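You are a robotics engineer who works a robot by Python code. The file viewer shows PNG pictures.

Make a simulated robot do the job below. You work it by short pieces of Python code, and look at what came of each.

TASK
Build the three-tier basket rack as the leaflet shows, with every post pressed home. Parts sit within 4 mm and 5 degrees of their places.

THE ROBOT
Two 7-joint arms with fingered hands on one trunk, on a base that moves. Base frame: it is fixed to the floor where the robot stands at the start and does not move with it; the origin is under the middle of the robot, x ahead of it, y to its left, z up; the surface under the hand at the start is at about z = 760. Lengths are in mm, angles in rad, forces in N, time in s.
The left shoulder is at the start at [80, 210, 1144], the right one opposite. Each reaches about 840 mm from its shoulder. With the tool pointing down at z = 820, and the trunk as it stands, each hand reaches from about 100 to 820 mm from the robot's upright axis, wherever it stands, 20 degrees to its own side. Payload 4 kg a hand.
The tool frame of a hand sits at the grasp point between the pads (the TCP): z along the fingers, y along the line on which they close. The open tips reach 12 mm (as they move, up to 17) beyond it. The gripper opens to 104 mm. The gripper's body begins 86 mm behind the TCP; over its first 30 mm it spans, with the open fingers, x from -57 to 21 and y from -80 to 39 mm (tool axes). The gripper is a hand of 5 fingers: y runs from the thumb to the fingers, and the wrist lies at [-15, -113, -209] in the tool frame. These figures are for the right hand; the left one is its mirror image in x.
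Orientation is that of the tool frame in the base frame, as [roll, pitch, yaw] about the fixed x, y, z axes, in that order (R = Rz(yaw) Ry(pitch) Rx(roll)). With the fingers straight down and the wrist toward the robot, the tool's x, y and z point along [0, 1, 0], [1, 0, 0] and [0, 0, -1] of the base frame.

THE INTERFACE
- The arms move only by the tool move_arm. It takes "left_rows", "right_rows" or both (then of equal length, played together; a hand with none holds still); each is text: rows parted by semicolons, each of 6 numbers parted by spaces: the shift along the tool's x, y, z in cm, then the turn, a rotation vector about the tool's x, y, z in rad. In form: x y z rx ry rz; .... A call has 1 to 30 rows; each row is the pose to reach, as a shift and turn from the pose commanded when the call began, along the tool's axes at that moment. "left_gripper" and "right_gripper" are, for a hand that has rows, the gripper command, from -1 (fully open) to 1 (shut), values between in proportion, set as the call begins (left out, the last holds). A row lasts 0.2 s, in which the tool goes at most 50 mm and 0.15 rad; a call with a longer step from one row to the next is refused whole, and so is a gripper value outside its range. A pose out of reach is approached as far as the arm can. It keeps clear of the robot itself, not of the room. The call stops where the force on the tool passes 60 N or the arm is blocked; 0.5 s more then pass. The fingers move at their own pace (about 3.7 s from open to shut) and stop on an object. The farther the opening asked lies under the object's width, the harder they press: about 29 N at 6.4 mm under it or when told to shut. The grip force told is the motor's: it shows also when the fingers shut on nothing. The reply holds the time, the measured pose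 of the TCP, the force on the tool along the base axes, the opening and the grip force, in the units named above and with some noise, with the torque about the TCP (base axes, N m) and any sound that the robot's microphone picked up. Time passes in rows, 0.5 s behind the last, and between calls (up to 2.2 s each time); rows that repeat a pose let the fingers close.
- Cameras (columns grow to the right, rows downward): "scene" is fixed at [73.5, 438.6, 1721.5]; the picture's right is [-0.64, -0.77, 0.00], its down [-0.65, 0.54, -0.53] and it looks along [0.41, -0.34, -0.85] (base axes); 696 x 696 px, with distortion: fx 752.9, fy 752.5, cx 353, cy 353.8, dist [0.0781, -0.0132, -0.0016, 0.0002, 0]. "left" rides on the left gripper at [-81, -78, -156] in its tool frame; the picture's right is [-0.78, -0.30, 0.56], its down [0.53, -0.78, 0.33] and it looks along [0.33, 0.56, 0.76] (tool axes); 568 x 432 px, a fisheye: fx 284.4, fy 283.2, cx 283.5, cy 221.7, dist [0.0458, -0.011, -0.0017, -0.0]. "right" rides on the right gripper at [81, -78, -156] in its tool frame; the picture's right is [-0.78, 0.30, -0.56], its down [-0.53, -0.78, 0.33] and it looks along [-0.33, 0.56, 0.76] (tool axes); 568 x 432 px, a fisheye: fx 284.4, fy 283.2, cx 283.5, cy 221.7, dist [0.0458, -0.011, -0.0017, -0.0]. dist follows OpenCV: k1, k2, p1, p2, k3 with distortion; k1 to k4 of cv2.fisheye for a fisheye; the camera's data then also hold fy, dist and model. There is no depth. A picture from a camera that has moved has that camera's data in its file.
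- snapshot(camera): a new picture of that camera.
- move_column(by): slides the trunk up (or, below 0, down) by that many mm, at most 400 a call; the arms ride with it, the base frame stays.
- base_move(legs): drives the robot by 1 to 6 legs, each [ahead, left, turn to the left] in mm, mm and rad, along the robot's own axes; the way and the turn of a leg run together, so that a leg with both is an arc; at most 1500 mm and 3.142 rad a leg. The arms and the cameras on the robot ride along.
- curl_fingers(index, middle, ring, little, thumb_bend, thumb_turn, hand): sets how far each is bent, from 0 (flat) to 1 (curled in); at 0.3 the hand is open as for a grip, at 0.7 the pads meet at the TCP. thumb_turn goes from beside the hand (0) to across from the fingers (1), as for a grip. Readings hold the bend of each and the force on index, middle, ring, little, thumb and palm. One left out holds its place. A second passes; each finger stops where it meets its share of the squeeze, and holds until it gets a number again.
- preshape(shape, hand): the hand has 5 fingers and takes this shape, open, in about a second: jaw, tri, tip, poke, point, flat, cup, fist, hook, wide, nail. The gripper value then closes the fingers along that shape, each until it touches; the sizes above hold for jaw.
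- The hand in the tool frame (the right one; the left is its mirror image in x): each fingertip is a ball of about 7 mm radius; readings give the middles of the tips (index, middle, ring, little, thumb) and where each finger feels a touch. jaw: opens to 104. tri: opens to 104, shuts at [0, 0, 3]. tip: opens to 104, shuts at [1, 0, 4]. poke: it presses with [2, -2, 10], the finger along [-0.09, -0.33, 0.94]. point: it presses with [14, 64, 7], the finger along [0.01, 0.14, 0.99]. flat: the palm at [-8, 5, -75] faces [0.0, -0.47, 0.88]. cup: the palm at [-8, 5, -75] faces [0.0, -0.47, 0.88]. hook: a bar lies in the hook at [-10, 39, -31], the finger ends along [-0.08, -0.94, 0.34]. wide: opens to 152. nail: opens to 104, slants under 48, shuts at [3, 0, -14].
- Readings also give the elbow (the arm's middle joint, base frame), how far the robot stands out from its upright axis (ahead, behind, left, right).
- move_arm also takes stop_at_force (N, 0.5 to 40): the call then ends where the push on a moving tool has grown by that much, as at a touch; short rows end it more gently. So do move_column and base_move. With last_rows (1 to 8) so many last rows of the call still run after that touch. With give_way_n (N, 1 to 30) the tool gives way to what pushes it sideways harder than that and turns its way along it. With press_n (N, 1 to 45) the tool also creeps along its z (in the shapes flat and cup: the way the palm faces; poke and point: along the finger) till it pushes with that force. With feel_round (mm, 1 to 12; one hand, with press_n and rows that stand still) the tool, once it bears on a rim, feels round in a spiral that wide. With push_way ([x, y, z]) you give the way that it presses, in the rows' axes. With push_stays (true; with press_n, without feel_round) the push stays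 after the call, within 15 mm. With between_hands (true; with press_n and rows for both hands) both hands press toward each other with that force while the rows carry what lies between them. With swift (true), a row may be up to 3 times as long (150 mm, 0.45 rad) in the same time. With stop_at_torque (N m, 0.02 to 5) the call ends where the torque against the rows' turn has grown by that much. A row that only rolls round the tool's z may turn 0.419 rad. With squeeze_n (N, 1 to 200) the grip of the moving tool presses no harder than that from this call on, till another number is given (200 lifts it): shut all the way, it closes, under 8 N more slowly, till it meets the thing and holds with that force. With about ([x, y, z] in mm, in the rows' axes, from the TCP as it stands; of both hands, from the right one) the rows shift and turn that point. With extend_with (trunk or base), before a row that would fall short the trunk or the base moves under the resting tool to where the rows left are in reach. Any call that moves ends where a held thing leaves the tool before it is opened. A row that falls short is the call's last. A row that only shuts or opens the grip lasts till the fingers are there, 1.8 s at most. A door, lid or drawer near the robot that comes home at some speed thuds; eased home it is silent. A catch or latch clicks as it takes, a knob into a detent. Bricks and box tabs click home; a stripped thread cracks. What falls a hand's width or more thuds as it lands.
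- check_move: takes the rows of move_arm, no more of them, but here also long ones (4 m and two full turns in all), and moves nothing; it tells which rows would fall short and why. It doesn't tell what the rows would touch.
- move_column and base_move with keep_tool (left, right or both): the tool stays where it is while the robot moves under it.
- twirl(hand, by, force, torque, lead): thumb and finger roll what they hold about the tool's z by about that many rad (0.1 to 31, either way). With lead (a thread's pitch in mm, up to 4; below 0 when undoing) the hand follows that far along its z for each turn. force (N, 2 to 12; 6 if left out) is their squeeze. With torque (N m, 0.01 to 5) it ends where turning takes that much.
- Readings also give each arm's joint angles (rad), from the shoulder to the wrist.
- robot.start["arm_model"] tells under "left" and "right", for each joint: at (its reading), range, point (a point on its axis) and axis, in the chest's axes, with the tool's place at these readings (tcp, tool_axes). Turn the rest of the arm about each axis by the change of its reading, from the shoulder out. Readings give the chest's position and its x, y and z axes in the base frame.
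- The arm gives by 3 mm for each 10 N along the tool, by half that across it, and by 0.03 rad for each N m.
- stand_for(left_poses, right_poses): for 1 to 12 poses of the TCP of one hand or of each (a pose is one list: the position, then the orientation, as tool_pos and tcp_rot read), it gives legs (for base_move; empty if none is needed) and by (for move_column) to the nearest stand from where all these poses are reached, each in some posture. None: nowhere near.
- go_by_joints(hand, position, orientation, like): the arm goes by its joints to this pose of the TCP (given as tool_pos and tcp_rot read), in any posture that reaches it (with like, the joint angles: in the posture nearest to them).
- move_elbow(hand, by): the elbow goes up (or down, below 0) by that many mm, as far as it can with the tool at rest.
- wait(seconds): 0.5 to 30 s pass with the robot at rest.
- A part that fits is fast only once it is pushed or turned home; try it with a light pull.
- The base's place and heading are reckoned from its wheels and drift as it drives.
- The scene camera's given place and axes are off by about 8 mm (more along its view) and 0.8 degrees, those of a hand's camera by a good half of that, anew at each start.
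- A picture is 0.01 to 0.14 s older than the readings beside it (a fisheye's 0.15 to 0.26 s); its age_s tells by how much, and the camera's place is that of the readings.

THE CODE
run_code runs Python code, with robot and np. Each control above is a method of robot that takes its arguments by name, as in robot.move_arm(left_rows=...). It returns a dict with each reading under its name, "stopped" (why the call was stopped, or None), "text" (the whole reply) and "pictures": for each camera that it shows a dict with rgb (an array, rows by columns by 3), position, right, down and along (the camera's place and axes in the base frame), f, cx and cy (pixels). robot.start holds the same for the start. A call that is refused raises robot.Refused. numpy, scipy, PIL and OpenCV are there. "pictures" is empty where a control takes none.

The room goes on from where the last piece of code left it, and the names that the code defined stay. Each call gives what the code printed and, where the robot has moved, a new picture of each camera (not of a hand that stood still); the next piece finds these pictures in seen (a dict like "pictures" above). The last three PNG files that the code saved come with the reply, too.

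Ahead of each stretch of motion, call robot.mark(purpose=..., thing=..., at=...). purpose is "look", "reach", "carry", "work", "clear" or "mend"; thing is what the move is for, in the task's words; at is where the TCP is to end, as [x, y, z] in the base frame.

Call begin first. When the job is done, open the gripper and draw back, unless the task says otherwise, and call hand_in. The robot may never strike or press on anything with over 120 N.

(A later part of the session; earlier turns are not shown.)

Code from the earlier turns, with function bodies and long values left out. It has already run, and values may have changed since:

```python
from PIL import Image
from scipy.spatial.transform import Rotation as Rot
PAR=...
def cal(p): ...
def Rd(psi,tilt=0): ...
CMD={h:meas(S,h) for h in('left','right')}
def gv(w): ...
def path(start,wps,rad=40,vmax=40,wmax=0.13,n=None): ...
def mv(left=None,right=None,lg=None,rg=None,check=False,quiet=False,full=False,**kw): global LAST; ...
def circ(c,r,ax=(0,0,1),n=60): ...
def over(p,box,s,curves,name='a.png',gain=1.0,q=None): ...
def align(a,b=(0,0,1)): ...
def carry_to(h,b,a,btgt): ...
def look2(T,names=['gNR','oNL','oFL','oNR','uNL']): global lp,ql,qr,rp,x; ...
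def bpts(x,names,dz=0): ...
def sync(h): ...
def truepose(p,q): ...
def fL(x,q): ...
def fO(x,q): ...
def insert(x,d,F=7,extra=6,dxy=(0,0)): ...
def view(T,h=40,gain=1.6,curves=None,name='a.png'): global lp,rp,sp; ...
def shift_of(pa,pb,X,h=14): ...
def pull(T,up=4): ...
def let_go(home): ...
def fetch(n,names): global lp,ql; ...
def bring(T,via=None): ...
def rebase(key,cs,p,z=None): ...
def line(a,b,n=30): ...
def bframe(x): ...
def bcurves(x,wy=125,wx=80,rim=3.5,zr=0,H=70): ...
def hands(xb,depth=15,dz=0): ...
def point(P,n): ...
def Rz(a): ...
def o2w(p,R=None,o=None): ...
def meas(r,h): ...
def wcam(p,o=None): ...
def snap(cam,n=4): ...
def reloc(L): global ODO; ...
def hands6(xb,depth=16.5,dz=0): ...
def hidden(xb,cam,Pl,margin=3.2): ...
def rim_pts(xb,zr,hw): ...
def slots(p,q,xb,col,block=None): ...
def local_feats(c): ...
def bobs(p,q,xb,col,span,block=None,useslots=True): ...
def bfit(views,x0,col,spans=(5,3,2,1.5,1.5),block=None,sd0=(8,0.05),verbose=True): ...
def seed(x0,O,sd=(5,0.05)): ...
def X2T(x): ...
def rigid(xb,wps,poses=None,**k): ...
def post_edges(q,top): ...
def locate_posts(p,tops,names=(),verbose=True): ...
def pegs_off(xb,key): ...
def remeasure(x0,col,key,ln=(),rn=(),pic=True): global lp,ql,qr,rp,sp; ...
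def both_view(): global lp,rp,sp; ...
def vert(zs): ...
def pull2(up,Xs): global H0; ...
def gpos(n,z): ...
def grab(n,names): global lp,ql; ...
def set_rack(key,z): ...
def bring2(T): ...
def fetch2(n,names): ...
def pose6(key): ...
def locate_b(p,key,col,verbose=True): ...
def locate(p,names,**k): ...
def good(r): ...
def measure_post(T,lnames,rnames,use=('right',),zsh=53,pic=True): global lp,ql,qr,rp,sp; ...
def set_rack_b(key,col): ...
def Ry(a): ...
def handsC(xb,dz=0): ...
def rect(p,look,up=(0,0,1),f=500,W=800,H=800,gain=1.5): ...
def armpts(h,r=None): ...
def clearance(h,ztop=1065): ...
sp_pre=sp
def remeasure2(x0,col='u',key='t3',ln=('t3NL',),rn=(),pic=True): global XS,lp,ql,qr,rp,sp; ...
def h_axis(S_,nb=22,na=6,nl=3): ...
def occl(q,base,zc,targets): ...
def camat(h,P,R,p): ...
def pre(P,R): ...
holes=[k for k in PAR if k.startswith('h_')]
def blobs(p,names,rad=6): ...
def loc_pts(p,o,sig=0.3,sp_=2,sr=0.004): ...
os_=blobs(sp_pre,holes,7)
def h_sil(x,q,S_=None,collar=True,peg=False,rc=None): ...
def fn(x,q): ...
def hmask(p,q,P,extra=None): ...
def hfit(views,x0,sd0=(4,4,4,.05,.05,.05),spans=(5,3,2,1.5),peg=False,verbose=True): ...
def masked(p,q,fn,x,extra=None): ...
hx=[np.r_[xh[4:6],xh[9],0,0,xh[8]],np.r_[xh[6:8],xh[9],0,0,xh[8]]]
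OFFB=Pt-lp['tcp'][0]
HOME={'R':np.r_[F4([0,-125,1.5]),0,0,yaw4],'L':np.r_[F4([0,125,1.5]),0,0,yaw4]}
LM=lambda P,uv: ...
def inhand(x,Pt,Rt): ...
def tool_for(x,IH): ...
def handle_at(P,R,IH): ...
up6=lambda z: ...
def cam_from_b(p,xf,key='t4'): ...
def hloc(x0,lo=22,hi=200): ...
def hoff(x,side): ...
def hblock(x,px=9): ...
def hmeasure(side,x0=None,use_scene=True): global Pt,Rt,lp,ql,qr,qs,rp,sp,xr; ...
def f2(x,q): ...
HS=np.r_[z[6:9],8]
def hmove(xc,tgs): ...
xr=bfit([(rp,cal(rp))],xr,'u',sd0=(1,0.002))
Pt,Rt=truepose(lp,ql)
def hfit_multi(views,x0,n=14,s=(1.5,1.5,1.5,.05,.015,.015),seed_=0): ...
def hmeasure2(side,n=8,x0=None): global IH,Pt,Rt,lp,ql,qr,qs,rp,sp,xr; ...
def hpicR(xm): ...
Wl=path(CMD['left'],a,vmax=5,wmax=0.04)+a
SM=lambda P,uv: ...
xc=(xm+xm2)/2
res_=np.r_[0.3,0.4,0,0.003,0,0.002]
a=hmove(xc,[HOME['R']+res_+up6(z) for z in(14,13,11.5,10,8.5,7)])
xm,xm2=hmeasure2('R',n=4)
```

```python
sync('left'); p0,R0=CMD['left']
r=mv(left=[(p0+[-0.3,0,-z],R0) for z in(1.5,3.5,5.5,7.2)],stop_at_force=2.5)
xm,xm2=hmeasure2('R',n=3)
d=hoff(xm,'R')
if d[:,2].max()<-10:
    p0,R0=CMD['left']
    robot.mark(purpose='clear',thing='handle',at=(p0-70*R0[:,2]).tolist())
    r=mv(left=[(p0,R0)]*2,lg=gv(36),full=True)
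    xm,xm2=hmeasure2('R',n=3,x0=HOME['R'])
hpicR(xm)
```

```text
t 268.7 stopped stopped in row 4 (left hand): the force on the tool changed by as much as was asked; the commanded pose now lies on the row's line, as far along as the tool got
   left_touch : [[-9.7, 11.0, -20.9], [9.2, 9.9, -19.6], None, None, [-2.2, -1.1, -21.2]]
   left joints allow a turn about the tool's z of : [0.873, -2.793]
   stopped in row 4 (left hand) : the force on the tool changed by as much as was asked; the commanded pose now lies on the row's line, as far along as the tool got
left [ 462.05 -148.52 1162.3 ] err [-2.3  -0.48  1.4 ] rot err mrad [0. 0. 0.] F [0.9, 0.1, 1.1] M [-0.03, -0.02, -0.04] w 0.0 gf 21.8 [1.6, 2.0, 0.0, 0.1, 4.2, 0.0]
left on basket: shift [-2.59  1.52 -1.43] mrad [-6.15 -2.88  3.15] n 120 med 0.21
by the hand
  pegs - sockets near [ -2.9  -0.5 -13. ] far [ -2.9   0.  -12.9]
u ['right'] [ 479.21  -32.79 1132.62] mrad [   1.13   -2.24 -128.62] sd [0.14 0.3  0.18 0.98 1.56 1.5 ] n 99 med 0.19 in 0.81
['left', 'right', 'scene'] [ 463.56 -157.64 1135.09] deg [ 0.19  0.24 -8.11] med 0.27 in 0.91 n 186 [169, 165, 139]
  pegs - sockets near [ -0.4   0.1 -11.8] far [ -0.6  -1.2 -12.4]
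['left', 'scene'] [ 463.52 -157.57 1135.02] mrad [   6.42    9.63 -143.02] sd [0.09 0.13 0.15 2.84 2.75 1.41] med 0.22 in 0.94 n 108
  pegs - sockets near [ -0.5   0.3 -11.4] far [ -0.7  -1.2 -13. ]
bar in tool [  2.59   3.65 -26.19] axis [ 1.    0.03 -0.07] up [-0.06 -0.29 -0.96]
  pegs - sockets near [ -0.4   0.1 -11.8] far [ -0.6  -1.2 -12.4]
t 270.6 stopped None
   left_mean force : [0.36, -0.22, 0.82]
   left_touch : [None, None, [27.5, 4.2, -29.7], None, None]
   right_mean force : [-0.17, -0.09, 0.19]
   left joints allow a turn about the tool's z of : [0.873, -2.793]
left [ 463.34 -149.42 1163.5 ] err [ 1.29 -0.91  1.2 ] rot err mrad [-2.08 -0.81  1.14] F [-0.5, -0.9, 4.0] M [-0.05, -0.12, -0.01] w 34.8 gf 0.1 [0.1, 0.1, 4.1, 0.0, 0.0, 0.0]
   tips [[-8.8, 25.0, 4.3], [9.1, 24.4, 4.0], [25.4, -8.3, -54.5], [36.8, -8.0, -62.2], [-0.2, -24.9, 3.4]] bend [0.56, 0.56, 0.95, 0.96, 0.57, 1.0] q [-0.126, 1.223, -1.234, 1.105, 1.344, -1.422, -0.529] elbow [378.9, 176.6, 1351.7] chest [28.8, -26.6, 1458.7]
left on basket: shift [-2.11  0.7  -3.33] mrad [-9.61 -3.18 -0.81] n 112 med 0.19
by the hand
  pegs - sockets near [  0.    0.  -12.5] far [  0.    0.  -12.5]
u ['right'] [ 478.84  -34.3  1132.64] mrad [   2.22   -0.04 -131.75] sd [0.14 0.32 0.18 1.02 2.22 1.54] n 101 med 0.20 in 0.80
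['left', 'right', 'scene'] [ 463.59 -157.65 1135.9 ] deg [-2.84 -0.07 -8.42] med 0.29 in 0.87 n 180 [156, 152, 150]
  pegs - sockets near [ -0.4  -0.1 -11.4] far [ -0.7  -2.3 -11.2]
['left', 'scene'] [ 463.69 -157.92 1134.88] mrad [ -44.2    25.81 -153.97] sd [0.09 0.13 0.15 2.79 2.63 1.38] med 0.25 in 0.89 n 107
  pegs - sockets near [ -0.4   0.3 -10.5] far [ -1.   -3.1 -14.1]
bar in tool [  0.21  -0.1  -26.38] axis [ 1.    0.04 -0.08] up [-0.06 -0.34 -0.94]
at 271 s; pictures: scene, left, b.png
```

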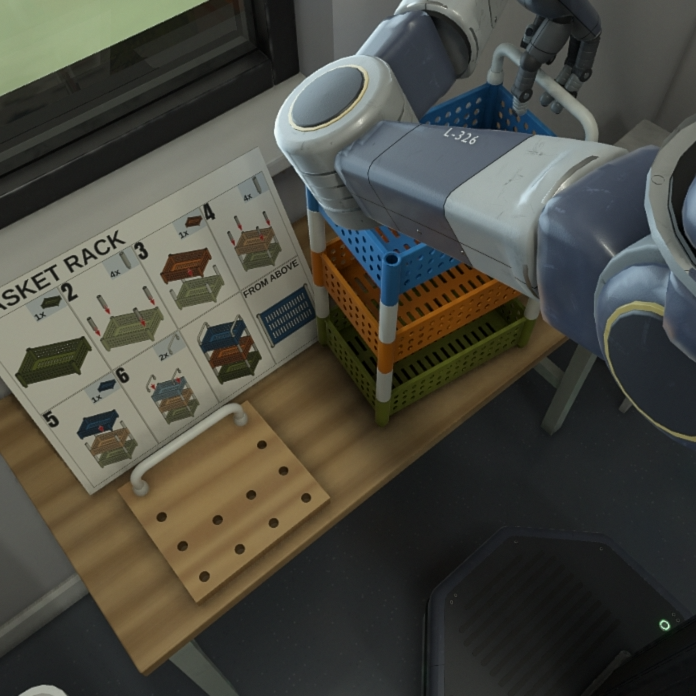

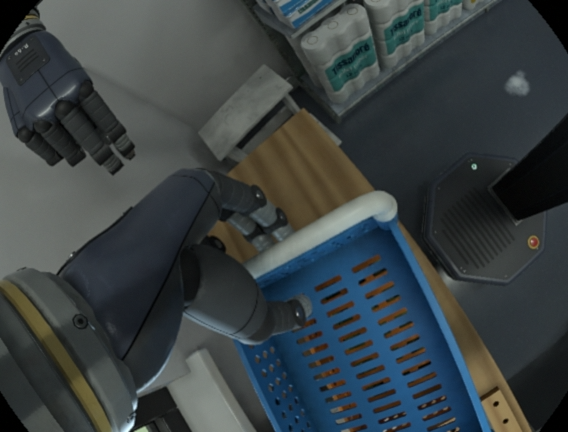

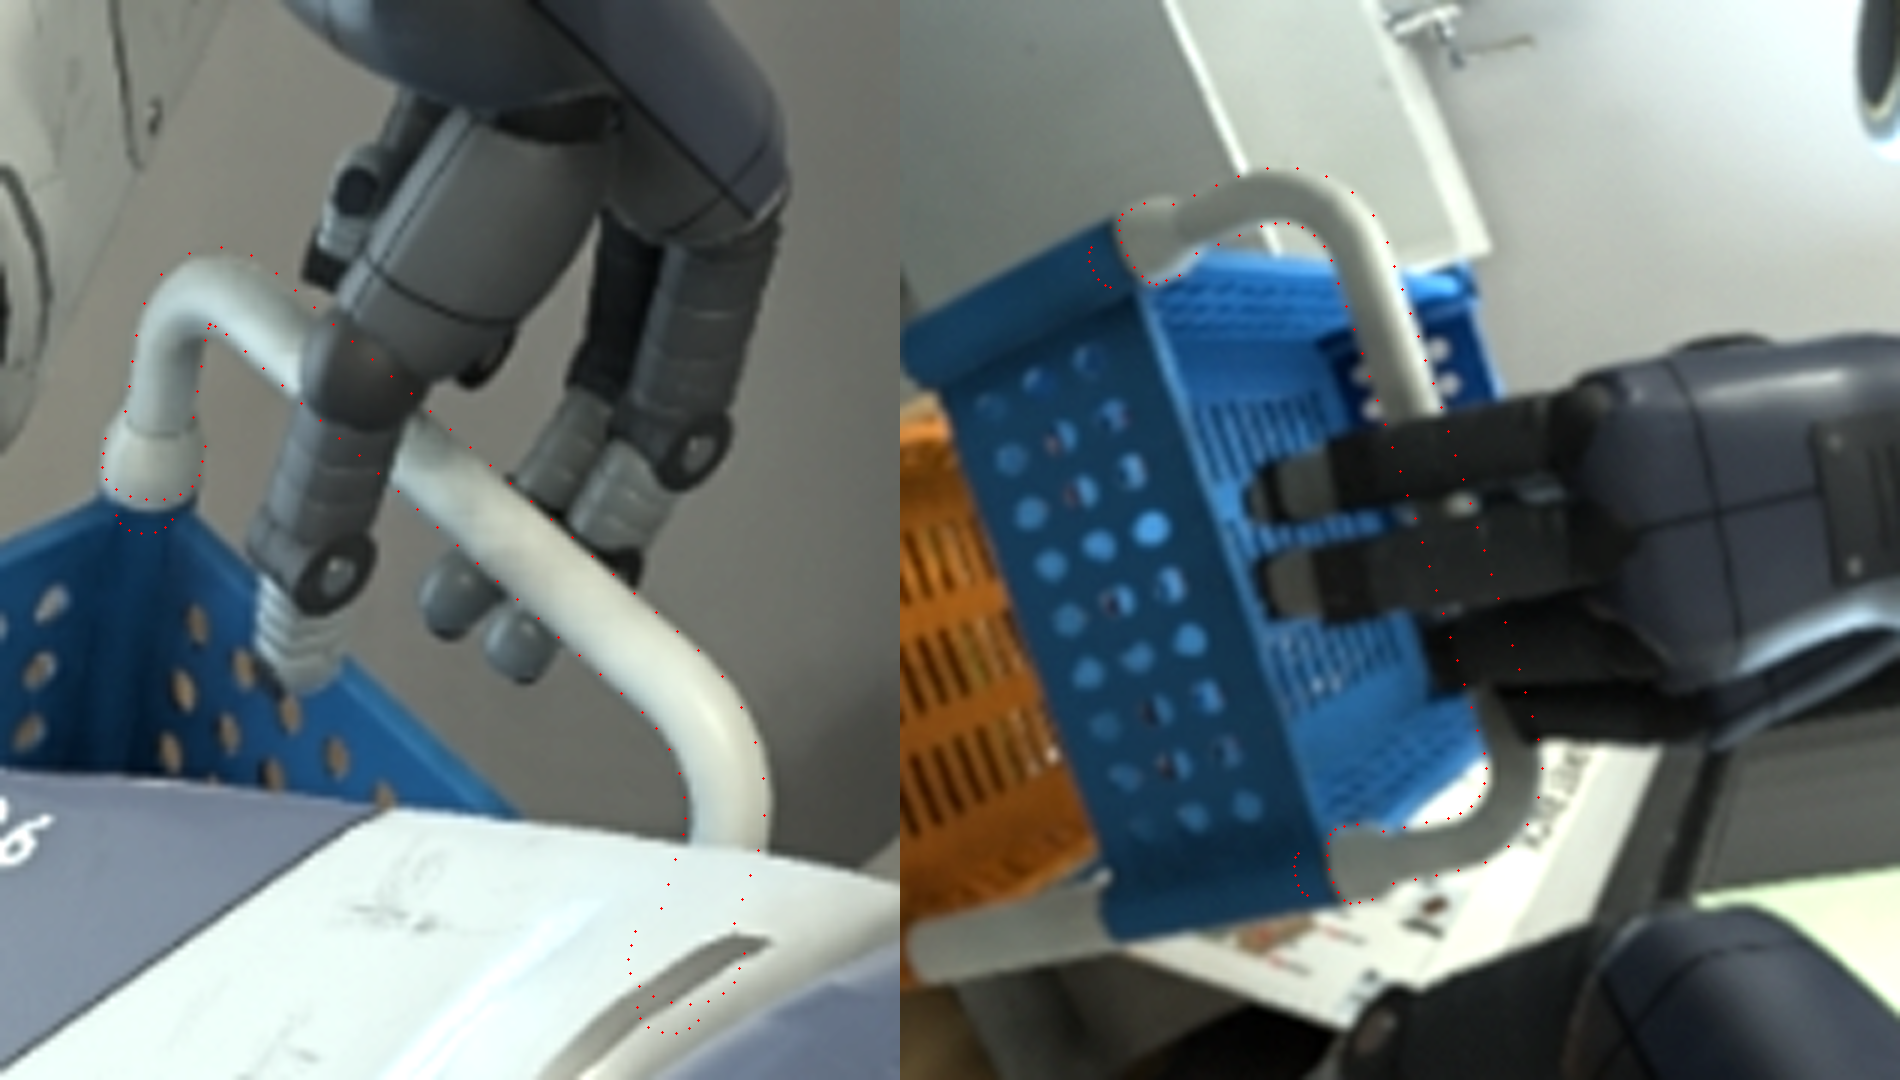

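```python
sync('left'); p0,R0=CMD['left']
G2=hx[1][:3]+[0,0,48.6]; print(G2,OFFB)
Gc=G2-np.array([0.7,3.0,-1.6])
first=[(p0-s*R0[:,2],R0) for s in(4,12,25,42)]
Wl=first+path(first[-1],[(p0-85*R0[:,2]+[0,15,0],R0),([488,230,1245],Rd(-65)),([515,320,1090],Rd(-25)),(Gc+[-3,0,130],Rd(0)),(Gc+[0,0,30],Rd(0))],rad=60,vmax=42)
print(len(Wl)); print(np.array([w[0] for w in Wl]).round()[:10].tolist()); c=mv(left=Wl,check=True)
if 'every row is in reach' in c['text']:
    robot.mark(purpose='reach',thing='handle',at=(Gc+[0,0,3]).tolist())
    r=mv(left=Wl+[Wl[-1]],full=True)
    lp=snap('left',5); sp=snap('scene',6); rp=snap('right',6)
    ob=blobs(lp,holes,13); ql=loc_pts(lp,ob); Pt,Rt=truepose(lp,ql); print('bar in tool',Rt.T@(G2-Pt))
    over(lp,(200,150,480,432),4,[h_sil(hx[1],ql)[0]],'a.png',1.3,q=ql)
```

```text
[542.23 336.6  829.63] [ 0.9   3.03 -2.05]
27
[[464.0, -151.0, 1167.0], [464.0, -153.0, 1175.0], [464.0, -157.0, 1187.0], [465.0, -162.0, 1204.0], [466.0, -160.0, 1224.0], [468.0, -139.0, 1245.0], [470.0, -98.0, 1245.0], [472.0, -56.0, 1245.0], [475.0, -15.0, 1245.0], [477.0, 26.0, 1245.0]]
every row is in reach
left fingertips at the last pose, as now bent (base frame): [[564.0, 331.0, 856.0], [564.0, 349.0, 856.0], [531.0, 365.0, 915.0], [531.0, 376.0, 922.0], [514.0, 340.0, 857.0]]
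t 277.1 stopped None
   left joints allow a turn about the tool's z of : [0.873, -1.745]
left [543.72 331.89 859.5 ] err [ 2.19 -1.71 -1.73] rot err mrad [ 1.02  4.59 -8.99] F [-0.2, 0.7, -0.1] M [0.01, -0.01, 0.02] w 35.6 gf 0.1 [0.0, 0.0, 0.0, 0.0, 0.0, 0.0]
   tips [[-8.8, 25.0, 4.3], [9.1, 24.4, 4.0], [24.7, -7.0, -55.7], [37.2, -8.7, -62.5], [0.5, -25.6, 3.6]] bend [0.56, 0.56, 0.95, 0.96, 0.56, 1.0] q [1.005, 0.49, -1.136, 0.824, 0.742, -0.476, -0.367] elbow [152.0, 312.5, 1190.0] chest [28.0, -24.3, 1459.0]
h_n0 [498.31 404.  ] [ 7.56 -3.92] 228.0
h_f0 [472.36 347.25] [ 7.16 -3.99] 230.0
h_f1 [409.66 378.59] [ 6.73 -2.59] 226.0
h_f2 [352.99 400.73] [ 7.81 -2.85] 194.0
cam shift [0.08 4.36 1.54] [-1.48 -5.96  3.92] rms px 0.42367611334558997
bar in tool [-1.04 -1.58 32.08]
at 277 s; pictures: scene, left, a.png
```

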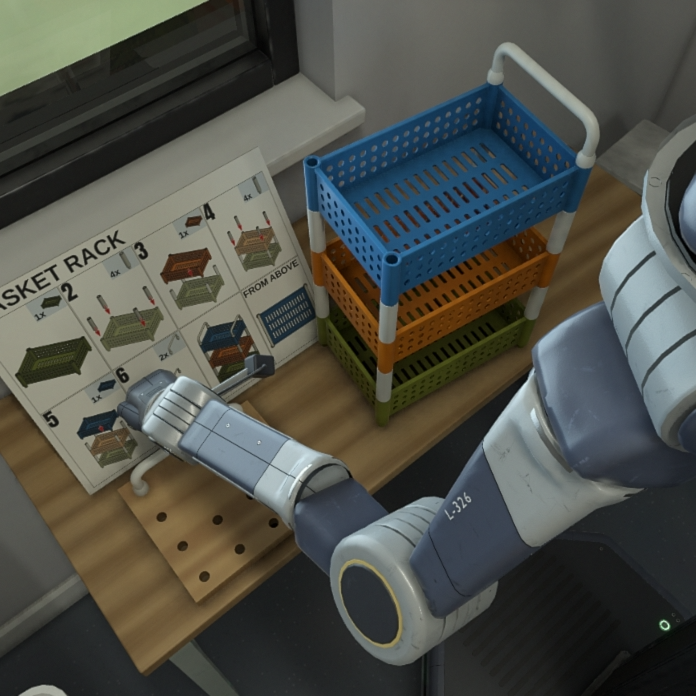

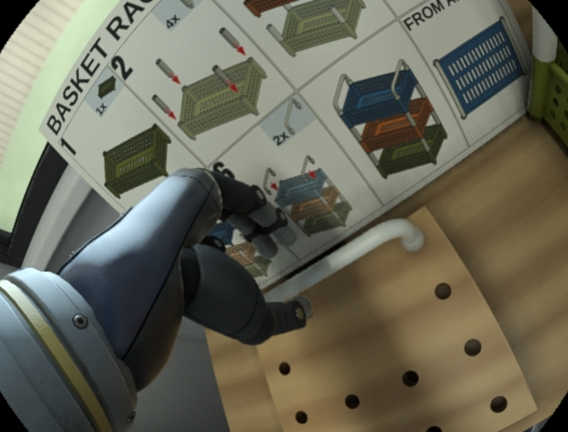

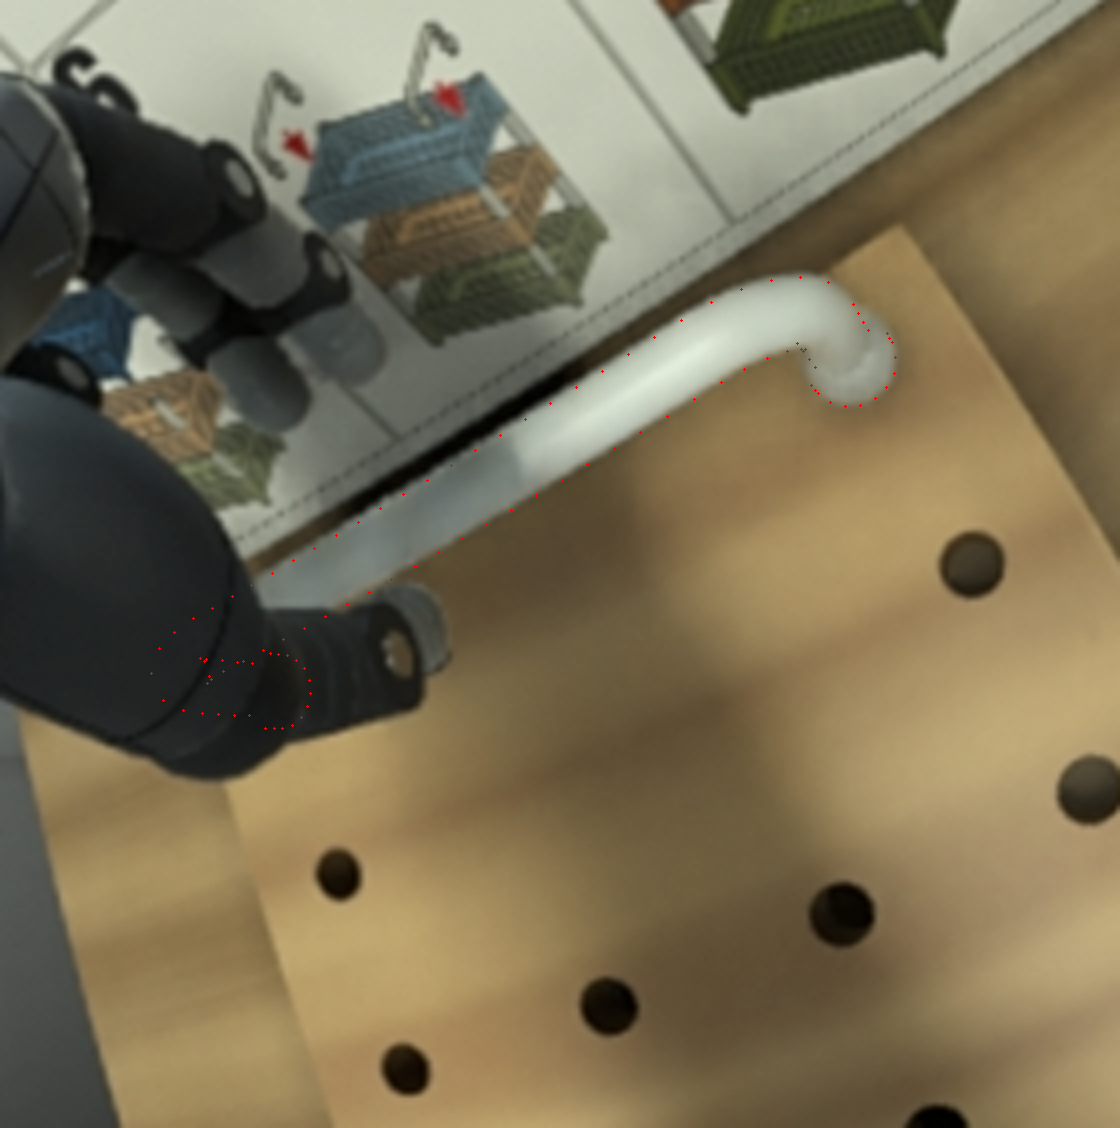

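```python
PAR['h_a0']=np.array([492.2,256.3,779.]); PAR['h_a3']=np.array([492.2,416.5,779.])
holes2=['h_n0','h_f0','h_f1','h_f2','h_f3','h_a0','h_a3']
ob=blobs(lp,holes2,12); ql=loc_pts(lp,ob,sp_=3); Pt,Rt=truepose(lp,ql); print('bar in tool',Rt.T@(G2-Pt))
sync('left')
a=(CMD['left'][0]+(G2+[2.0,0,3.0]-Pt),Rd(0)@Rt.T@CMD['left'][1])
r=mv(left=path(CMD['left'],[a],vmax=12),lg=gv(28))
lp=snap('left',5); ob=blobs(lp,holes2,14); ql=loc_pts(lp,ob,sp_=3); Pt,Rt=truepose(lp,ql); print('bar in tool',Rt.T@(G2-Pt))
over(lp,(200,150,480,400),4,[h_sil(hx[1],ql)[0]],'a.png',1.3,q=ql);
```

```text
h_n0 [498.31 404.  ] [ 7.56 -3.92] 228.0
h_f0 [472.36 347.25] [ 7.16 -3.99] 229.0
h_f1 [409.84 378.39] [ 6.91 -2.79] 218.0
h_f2 [352.7  400.81] [ 7.52 -2.78] 192.0
h_a0 [442.67 290.85] [ 6.58 -4.15] 216.0
h_a3 [284.2  368.13] [ 4.91 -2.37] 122.0
cam shift [0.2  5.51 0.06] [-2.32 -2.06  1.2 ] rms px 0.379639969804304
bar in tool [-1.48 -1.26 30.1 ]
t 278.3 stopped None
   left joints allow a turn about the tool's z of : [0.0, 0.0]
left [542.73 333.89 833.5 ] err [-1.55  3.35  1.1 ] rot err mrad [1.96 1.69 1.06] F [0.7, -0.6, 0.0] M [-0.02, -0.02, 0.02] w 27.2 gf 0.0 [0.0, 0.0, 0.1, 0.0, 0.0, 0.0]
h_f0 [472.97 353.44] [ 5.29 -1.51] 291.0
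h_f1 [402.41 386.86] [ 5.19 -0.59] 265.0
h_f2 [339.18 409.58] [ 6.12 -0.8 ] 226.0
h_a0 [440.39 289.82] [ 4.87 -1.59] 272.0
h_a3 [266.66 371.43] [ 3.51 -0.49] 137.0
cam shift [1.18 3.29 0.64] [-1.83 -0.41  1.2 ] rms px 0.46376347928518274
bar in tool [-0.85 -1.4   4.51]
at 278 s; pictures: scene, left, a.png
```

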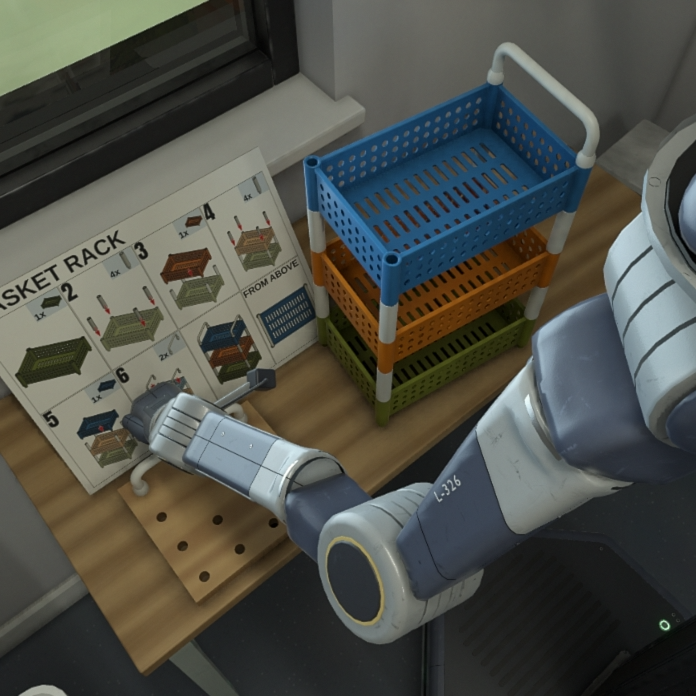

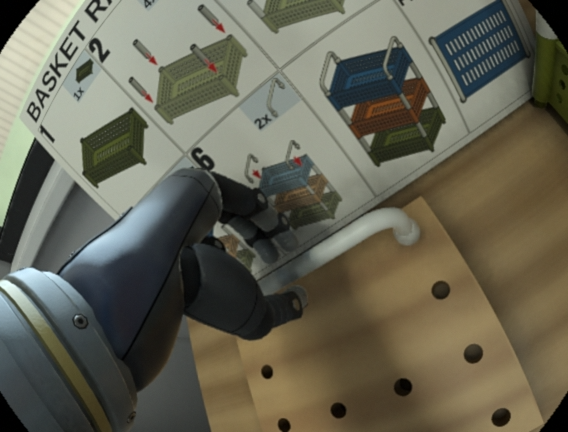

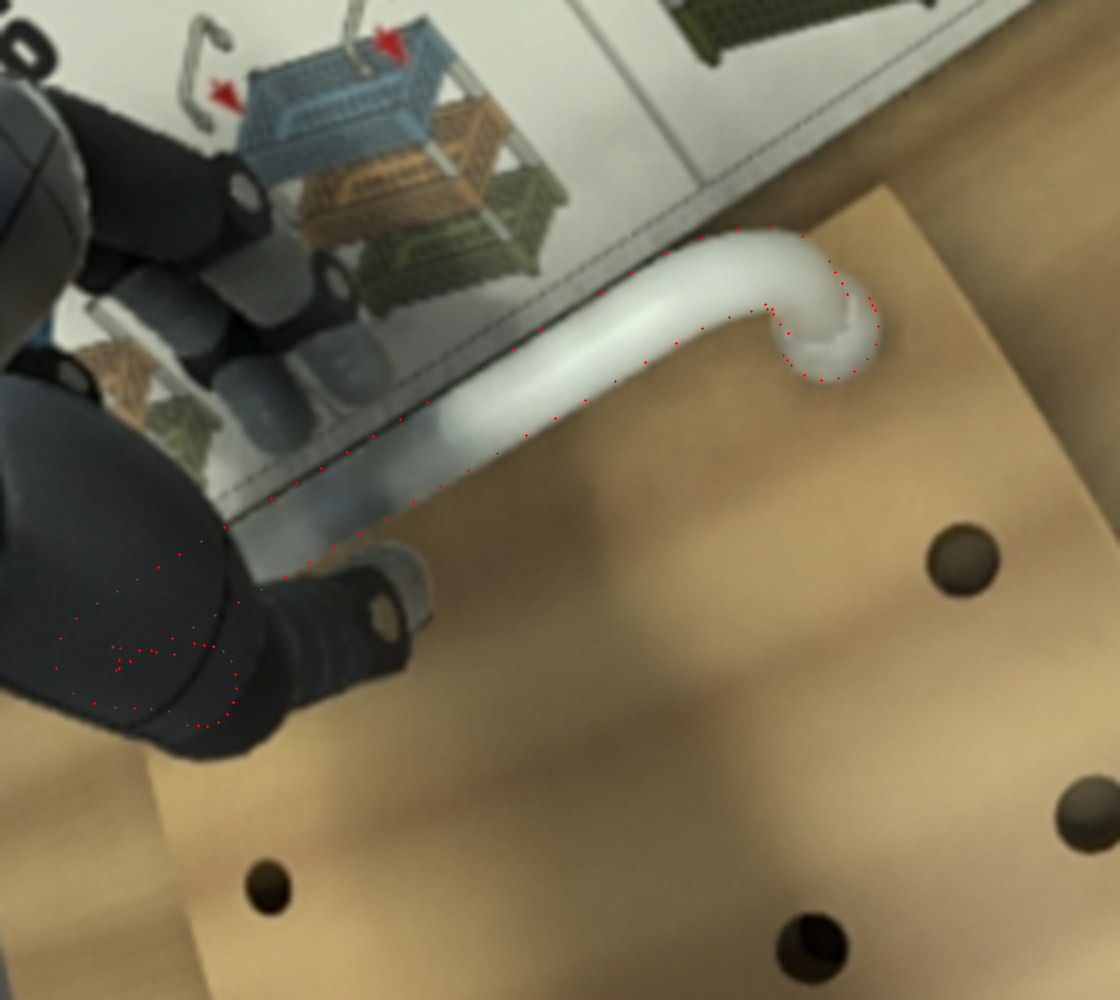

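```python
sync('left'); p0,R0=CMD['left']
r=mv(left=[(p0+[0,0,-0.5],R0)]*4,lg=gv(2.5),squeeze_n=8,full=True)
ff=r['left_finger forces']
if min(ff[0],ff[1])>2 and ff[4]>4:
    set_rack_b('t4','u'); F4=bframe(pose6('t4')); yaw4=PAR['t4'][2]
    HOME={'R':np.r_[F4([0,-125,1.5]),0,0,yaw4],'L':np.r_[F4([0,125,1.5]),0,0,yaw4]}
    sync('left'); p0,R0=CMD['left']
    robot.mark(purpose='carry',thing='handle',at=(HOME['L'][:3]+[0,0,52]).tolist())
    r=mv(left=[(p0+[0,0,z],R0) for z in(3,9,16,25,35,40)],full=True)
    lp=snap('left',5); sp=snap('scene',5); ob=blobs(lp,holes2,12); ql=loc_pts(lp,ob,sp_=3); Pt,Rt=truepose(lp,ql)
    c0=Pt+Rt@[0,-2.7,2.5]-[0,0,HS[0]]; x0=np.r_[c0+[1,0,0],Rot.from_matrix(Ry(-1.2)@Rz(np.pi/2)).as_rotvec()]
    Image.fromarray(np.hstack([over(lp,(230,150,480,400),4,[h_sil(x0,ql,peg=True)[0]],None,1.3,q=ql),over(sp,(100,350,300,550),5,[h_sil(x0,cal(sp),peg=True)[0]],None,1.5)])).save('a.png')
```

```text
t 280.5 stopped None
   left_mean force : [-0.22, -0.13, 0.14]
   left_touch : [[-9.7, 5.1, 3.0], [8.8, 5.6, 3.3], None, None, [-0.5, -7.4, 1.9]]
   right_mean force : [0.25, -0.03, 0.02]
   left joints allow a turn about the tool's z of : [0.0, 0.0]
left [542.43 333.4  833.4 ] err [-0.3 -0.5  0.4] rot err mrad [0. 0. 0.] F [0.3, -0.7, -0.4] M [0.01, 0.02, 0.04] w 8.6 gf 7.5 [5.4, 2.9, 0.1, 0.0, 8.2, 0.1]
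   tips [[-8.5, 10.2, 3.9], [9.2, 10.8, 3.4], [24.2, -7.0, -64.4], [35.8, -8.2, -69.0], [-0.1, -13.0, 3.0]] bend [0.67, 0.68, 1.0, 1.0, 0.66, 1.0] q [0.92, 0.513, -1.124, 0.67, 0.899, -0.368, -0.476] elbow [169.1, 311.3, 1194.8] chest [28.1, -24.3, 1459.0]
u ['scene'] [ 479.68  -33.42 1133.19] mrad [   0.02    0.01 -138.31] sd [0.05 0.05 0.03 0.1  0.1  0.43] n 248 med 0.11 in 0.92
t4 moved [-0.92 -0.28 -0.01  0.02  0.01 -5.34]
t 282.1 stopped None
   left_touch : [[-8.4, 4.9, 3.3], [9.0, 6.1, 2.6], None, None, [0.6, -7.0, 3.7]]
   left joints allow a turn about the tool's z of : [0.873, -1.92]
left [543.02 332.29 873.6 ] err [ 0.59 -1.1   0.2 ] rot err mrad [-1. -0.  0.] F [-0.6, -0.1, 0.5] M [0.0, 0.03, 0.0] w 7.4 gf 8.5 [5.1, 2.9, 0.1, 0.0, 7.9, 0.0]
   tips [[-8.5, 10.2, 3.9], [9.2, 10.8, 3.4], [24.5, -3.1, -65.0], [36.6, -4.3, -70.1], [-0.1, -13.0, 3.0]] bend [0.67, 0.67, 1.0, 1.0, 0.67, 1.0] q [1.045, 0.466, -1.117, 0.899, 0.682, -0.529, -0.342] elbow [149.3, 307.2, 1189.6] chest [27.9, -24.3, 1459.0]
h_n0 [494.28 403.21] [6.33 0.37] 207.0
h_f0 [469.88 348.64] [ 5.73 -0.42] 210.0
h_f1 [409.83 377.69] [4.47 0.7 ] 196.0
h_f2 [354.77 399.01] [4.47 0.61] 175.0
h_f3 [304.54 414.6 ] [2.27 1.46] 121.0
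h_a0 [442.22 294.33] [ 4.95 -1.57] 198.0
h_a3 [288.52 367.16] [1.63 0.13] 116.0
cam shift [ 1.62  3.94 -3.97] [-0.82 -1.32  0.99] rms px 0.3505242002482478
at 282 s; pictures: scene, left, a.png
```

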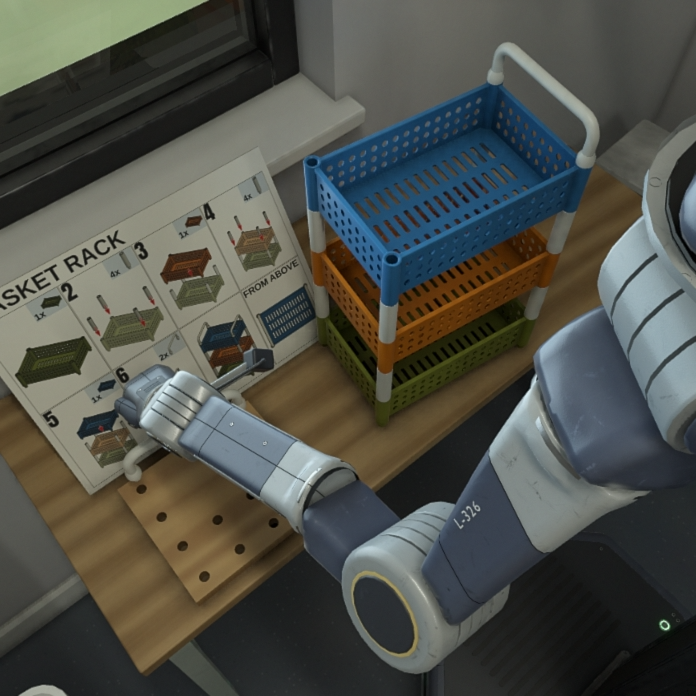

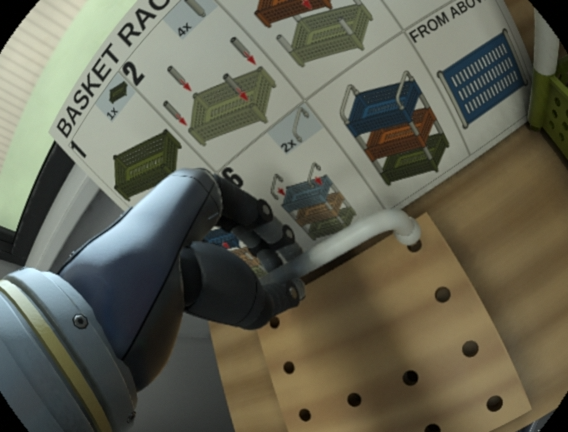

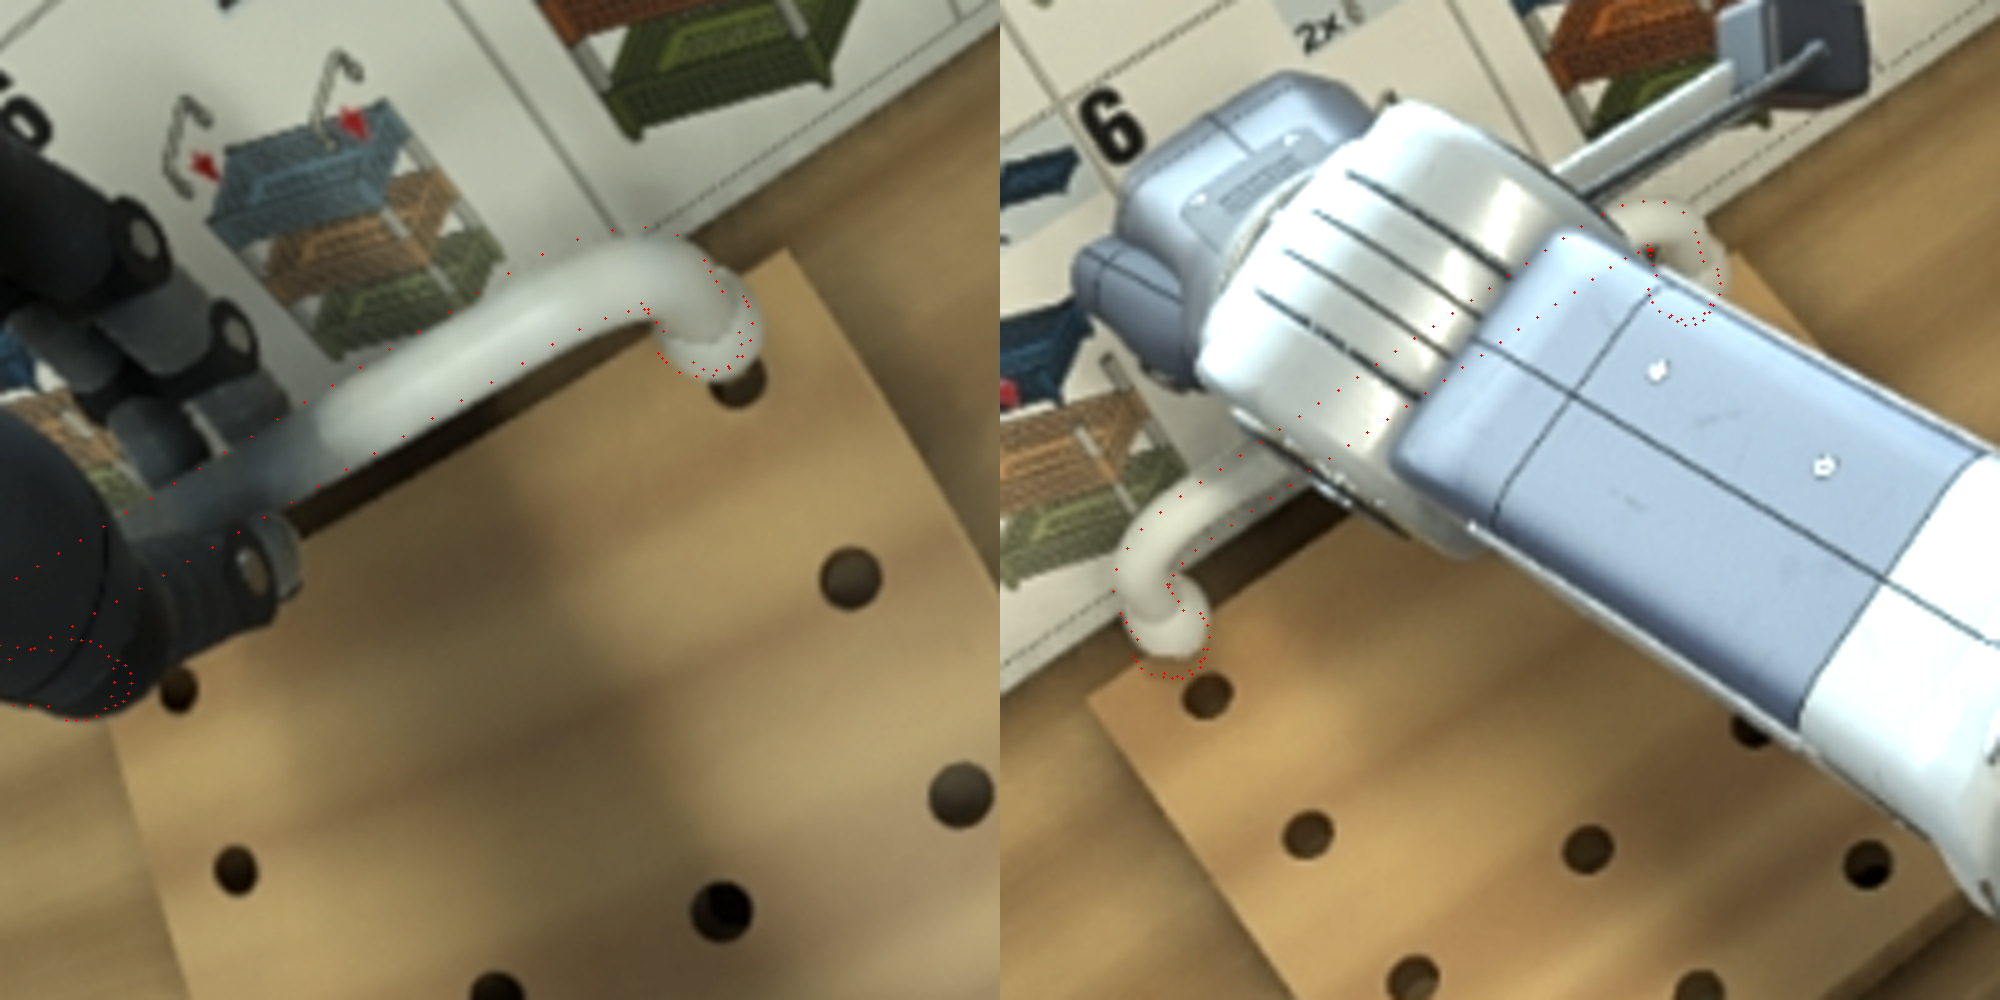

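```python
qs=loc_pts(sp_pre,os_,sp_=1,sr=0.001)
xh2=hfit_multi([(lp,ql,LM),(sp,qs,lambda P,uv:(uv[:,0]<150)|((uv[:,0]>232)&(uv[:,1]<406)))],x0,n=12,s=(1.5,1.5,1.5,.02,.02,.02))
IH=inhand(xh2,Pt,Rt); print('in hand',IH[0],'bar',IH[0]+IH[1]@[0,0,HS[0]],'rot',1e3*Rot.from_matrix(IH[1]@np.diag([1,-1,-1])).as_rotvec())
Image.fromarray(np.hstack([over(lp,(230,150,480,400),4,[h_sil(xh2,ql,peg=True)[0]],None,1.3,q=ql),over(sp,(100,350,300,550),5,[h_sil(xh2,qs,peg=True)[0]],None,1.5,q=qs)])).save('b.png')
T2=tool_for(HOME['L']+up6(28),IH); print(T2[0])
sync('left'); p0,R0=CMD['left']
Wl=path(CMD['left'],[([515,305,1080],Rd(-35)),([500,215,1235],Rd(-80)),(T2[0]+[0,35,18],T2[1]),T2],rad=60,vmax=42)
print(len(Wl)); c=mv(left=Wl,check=True)
for P,R in Wl:
    x=handle_at(P,R,IH); print(P.round(),bframe(x)([[-80,0,-12],[80,0,-12]]).round().tolist())
```

```text
cam shift [-0.4   0.14 -0.09] [-0.34  0.08 -0.19] rms px 0.0706455716915189
['left', 'scene'] [543.4  334.69 819.92] deg [-2.85  0.85 87.47] med 0.26 in 0.84 n 100 [84, 84, 83, 83, 83, 83]
in hand [-1.83 -1.15 49.84] bar [-0.99 -3.63  0.08] rot [-50.18 -15.81  43.93]
[ 497.55   86.68 1212.44]
16
every row is in reach
left fingertips at the last pose, as now bent (base frame): [[486.0, 84.0, 1207.0], [504.0, 82.0, 1208.0], [520.0, 92.0, 1277.0], [531.0, 92.0, 1283.0], [497.0, 106.0, 1209.0]]
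[540. 330. 893.] [[531.0, 248.0, 833.0], [548.0, 407.0, 830.0]]
[535. 324. 933.] [[517.0, 244.0, 872.0], [551.0, 401.0, 870.0]]
[530. 319. 973.] [[502.0, 242.0, 912.0], [555.0, 393.0, 910.0]]
[ 524.  314. 1012.] [[488.0, 240.0, 952.0], [558.0, 384.0, 949.0]]
[ 519.  308. 1050.] [[474.0, 239.0, 990.0], [561.0, 374.0, 987.0]]
[ 515.  299. 1083.] [[462.0, 236.0, 1023.0], [564.0, 359.0, 1020.0]]
[ 512.  287. 1112.] [[452.0, 231.0, 1051.0], [568.0, 340.0, 1049.0]]
[ 510.  272. 1136.] [[443.0, 224.0, 1076.0], [572.0, 319.0, 1073.0]]
[ 507.  258. 1161.] [[435.0, 219.0, 1100.0], [575.0, 296.0, 1098.0]]
[ 505.  244. 1186.] [[428.0, 214.0, 1125.0], [577.0, 273.0, 1123.0]]
[ 502.  229. 1210.] [[423.0, 209.0, 1149.0], [578.0, 249.0, 1147.0]]
[ 500.  208. 1227.] [[419.0, 197.0, 1167.0], [578.0, 218.0, 1164.0]]
[ 499.  175. 1233.] [[417.0, 175.0, 1172.0], [577.0, 178.0, 1171.0]]
[ 498.  135. 1231.] [[417.0, 146.0, 1169.0], [577.0, 130.0, 1169.0]]
[ 498.  101. 1220.] [[418.0, 116.0, 1158.0], [576.0, 94.0, 1158.0]]
[ 498.   87. 1212.] [[418.0, 101.0, 1151.0], [576.0, 79.0, 1151.0]]
at 282 s; pictures: scene, b.png
```

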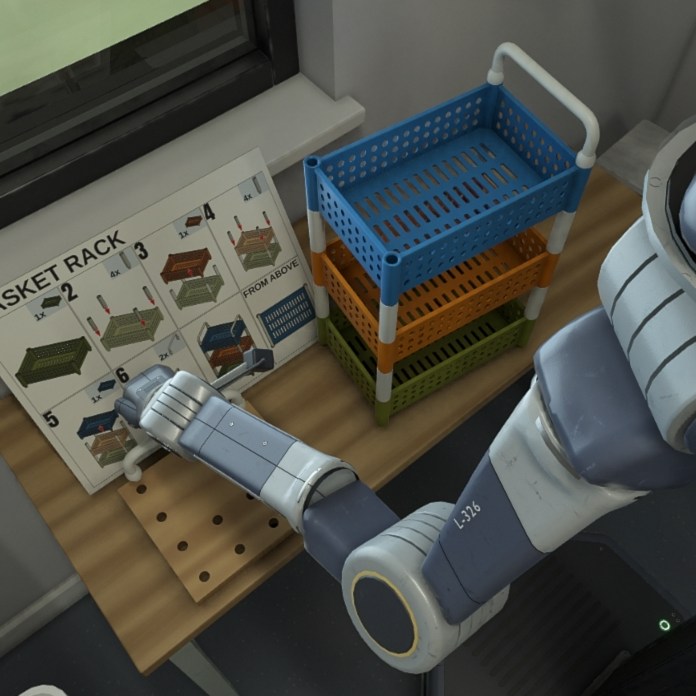

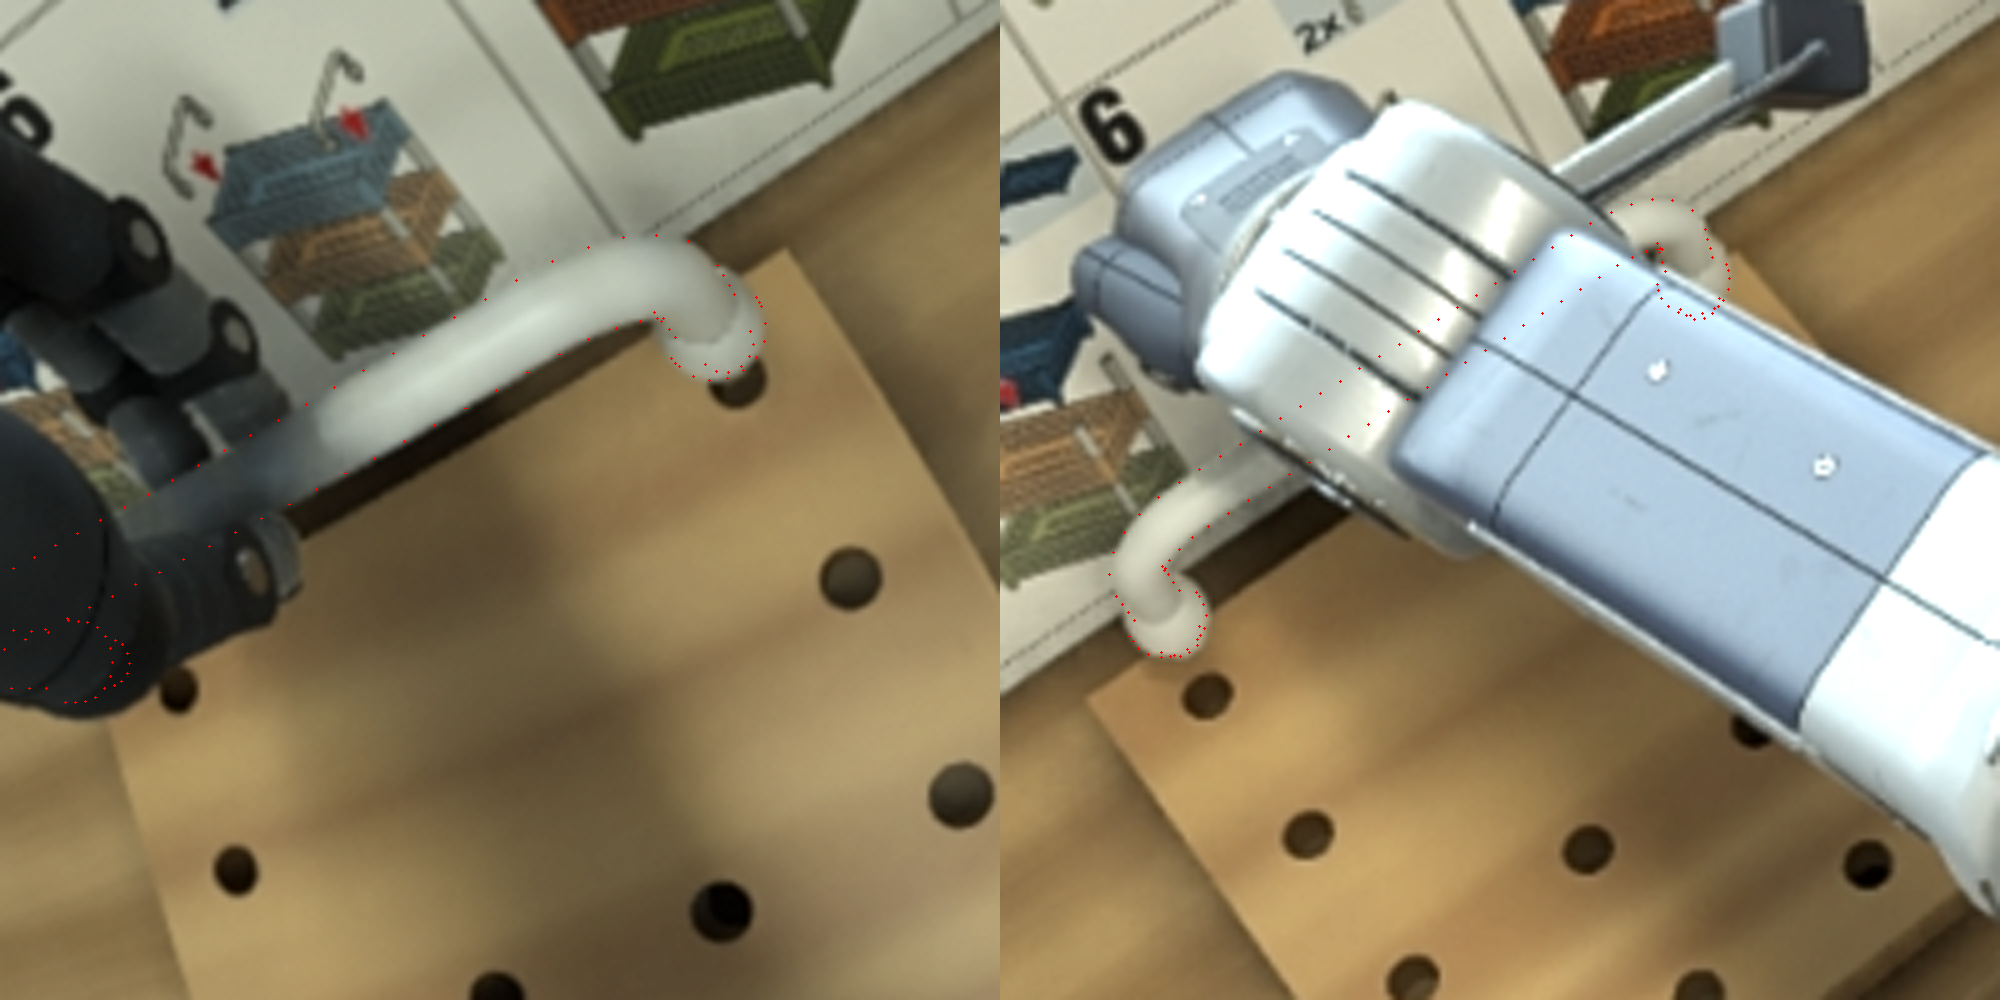

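```python
rp=snap('right',6); xr=bfit([(rp,cal(rp))],xr,'u',block=hblock(HOME['R'],7),sd0=(3,0.01)); rp_before=rp
r=mv(left=Wl+[Wl[-1]],full=True)
sp=snap('scene',6); rp=snap('right',6); lp=snap('left',5); qs=cal(sp)
ql=locate_b(lp,'t4','u'); Pt,Rt=truepose(lp,ql); x0=handle_at(Pt,Rt,IH); hoff(x0,'L')
xr=bfit([(rp,cal(rp))],xr,'u',block=hblock(HOME['R'],7),sd0=(3,0.01)); qr=cam_from_b(rp,xr)
rings=[circ(point(PAR,'t4'+c)+[0,0,1.5],10,n=20) for c in('NL','FL')]
def hpicL(x):
    Image.fromarray(np.hstack([over(sp,(270,90,440,290),5,[h_sil(x,qs,peg=True)[0]]+rings,None,1.5),over(rp,(310,25,430,150),8,[h_sil(x,qr,peg=True)[0]]+rings,None,1.6,q=qr)])).save('b.png')
    Image.fromarray(over(lp,(200,150,480,380),4,[h_sil(x,ql,peg=True)[0]]+rings,None,1.4,q=ql)).save('c.png')
hpicL(x0)
```

```text
u ['right'] [ 478.45  -33.86 1133.88] mrad [   0.34    1.7  -134.55] sd [0.1  0.32 0.15 0.86 1.65 1.  ] n 142 med 0.23 in 0.85
t 286.6 stopped None
   left_touch : [[-9.2, 4.9, 3.2], [8.9, 6.2, 2.9], None, None, [0.0, -6.8, 3.5]]
   left joints allow a turn about the tool's z of : [2.269, -2.094]
left [ 499.81   87.76 1209.9 ] err [ 2.26  1.08 -2.54] rot err mrad [-6.03  2.46  7.51] F [-0.2, 0.9, -0.1] M [0.01, 0.0, -0.01] w 7.4 gf 8.3 [5.1, 2.9, 0.0, 0.0, 7.8, 0.0]
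   tips [[-8.5, 10.2, 3.9], [9.2, 10.8, 3.4], [24.5, -3.1, -65.0], [36.6, -4.3, -70.1], [-0.1, -13.0, 3.0]] bend [0.67, 0.67, 1.0, 1.0, 0.67, 1.0] q [0.663, 1.103, -1.141, 1.487, 1.541, -1.566, -0.969] elbow [291.9, 369.7, 1316.7] chest [28.5, -24.6, 1459.0]
left on basket: shift [-1.3   0.81  1.41] mrad [-3.33  0.02  3.11] n 188 med 0.20
  pegs - sockets near [ 1.3  1.7 14.3] far [ 1.5  2.8 14.4]
u ['right'] [ 478.1   -33.5  1133.89] mrad [   1.13   -5.78 -134.13] sd [0.11 0.3  0.15 0.84 1.74 1.2 ] n 151 med 0.29 in 0.81
at 287 s; pictures: scene, left, b.png, c.png
```

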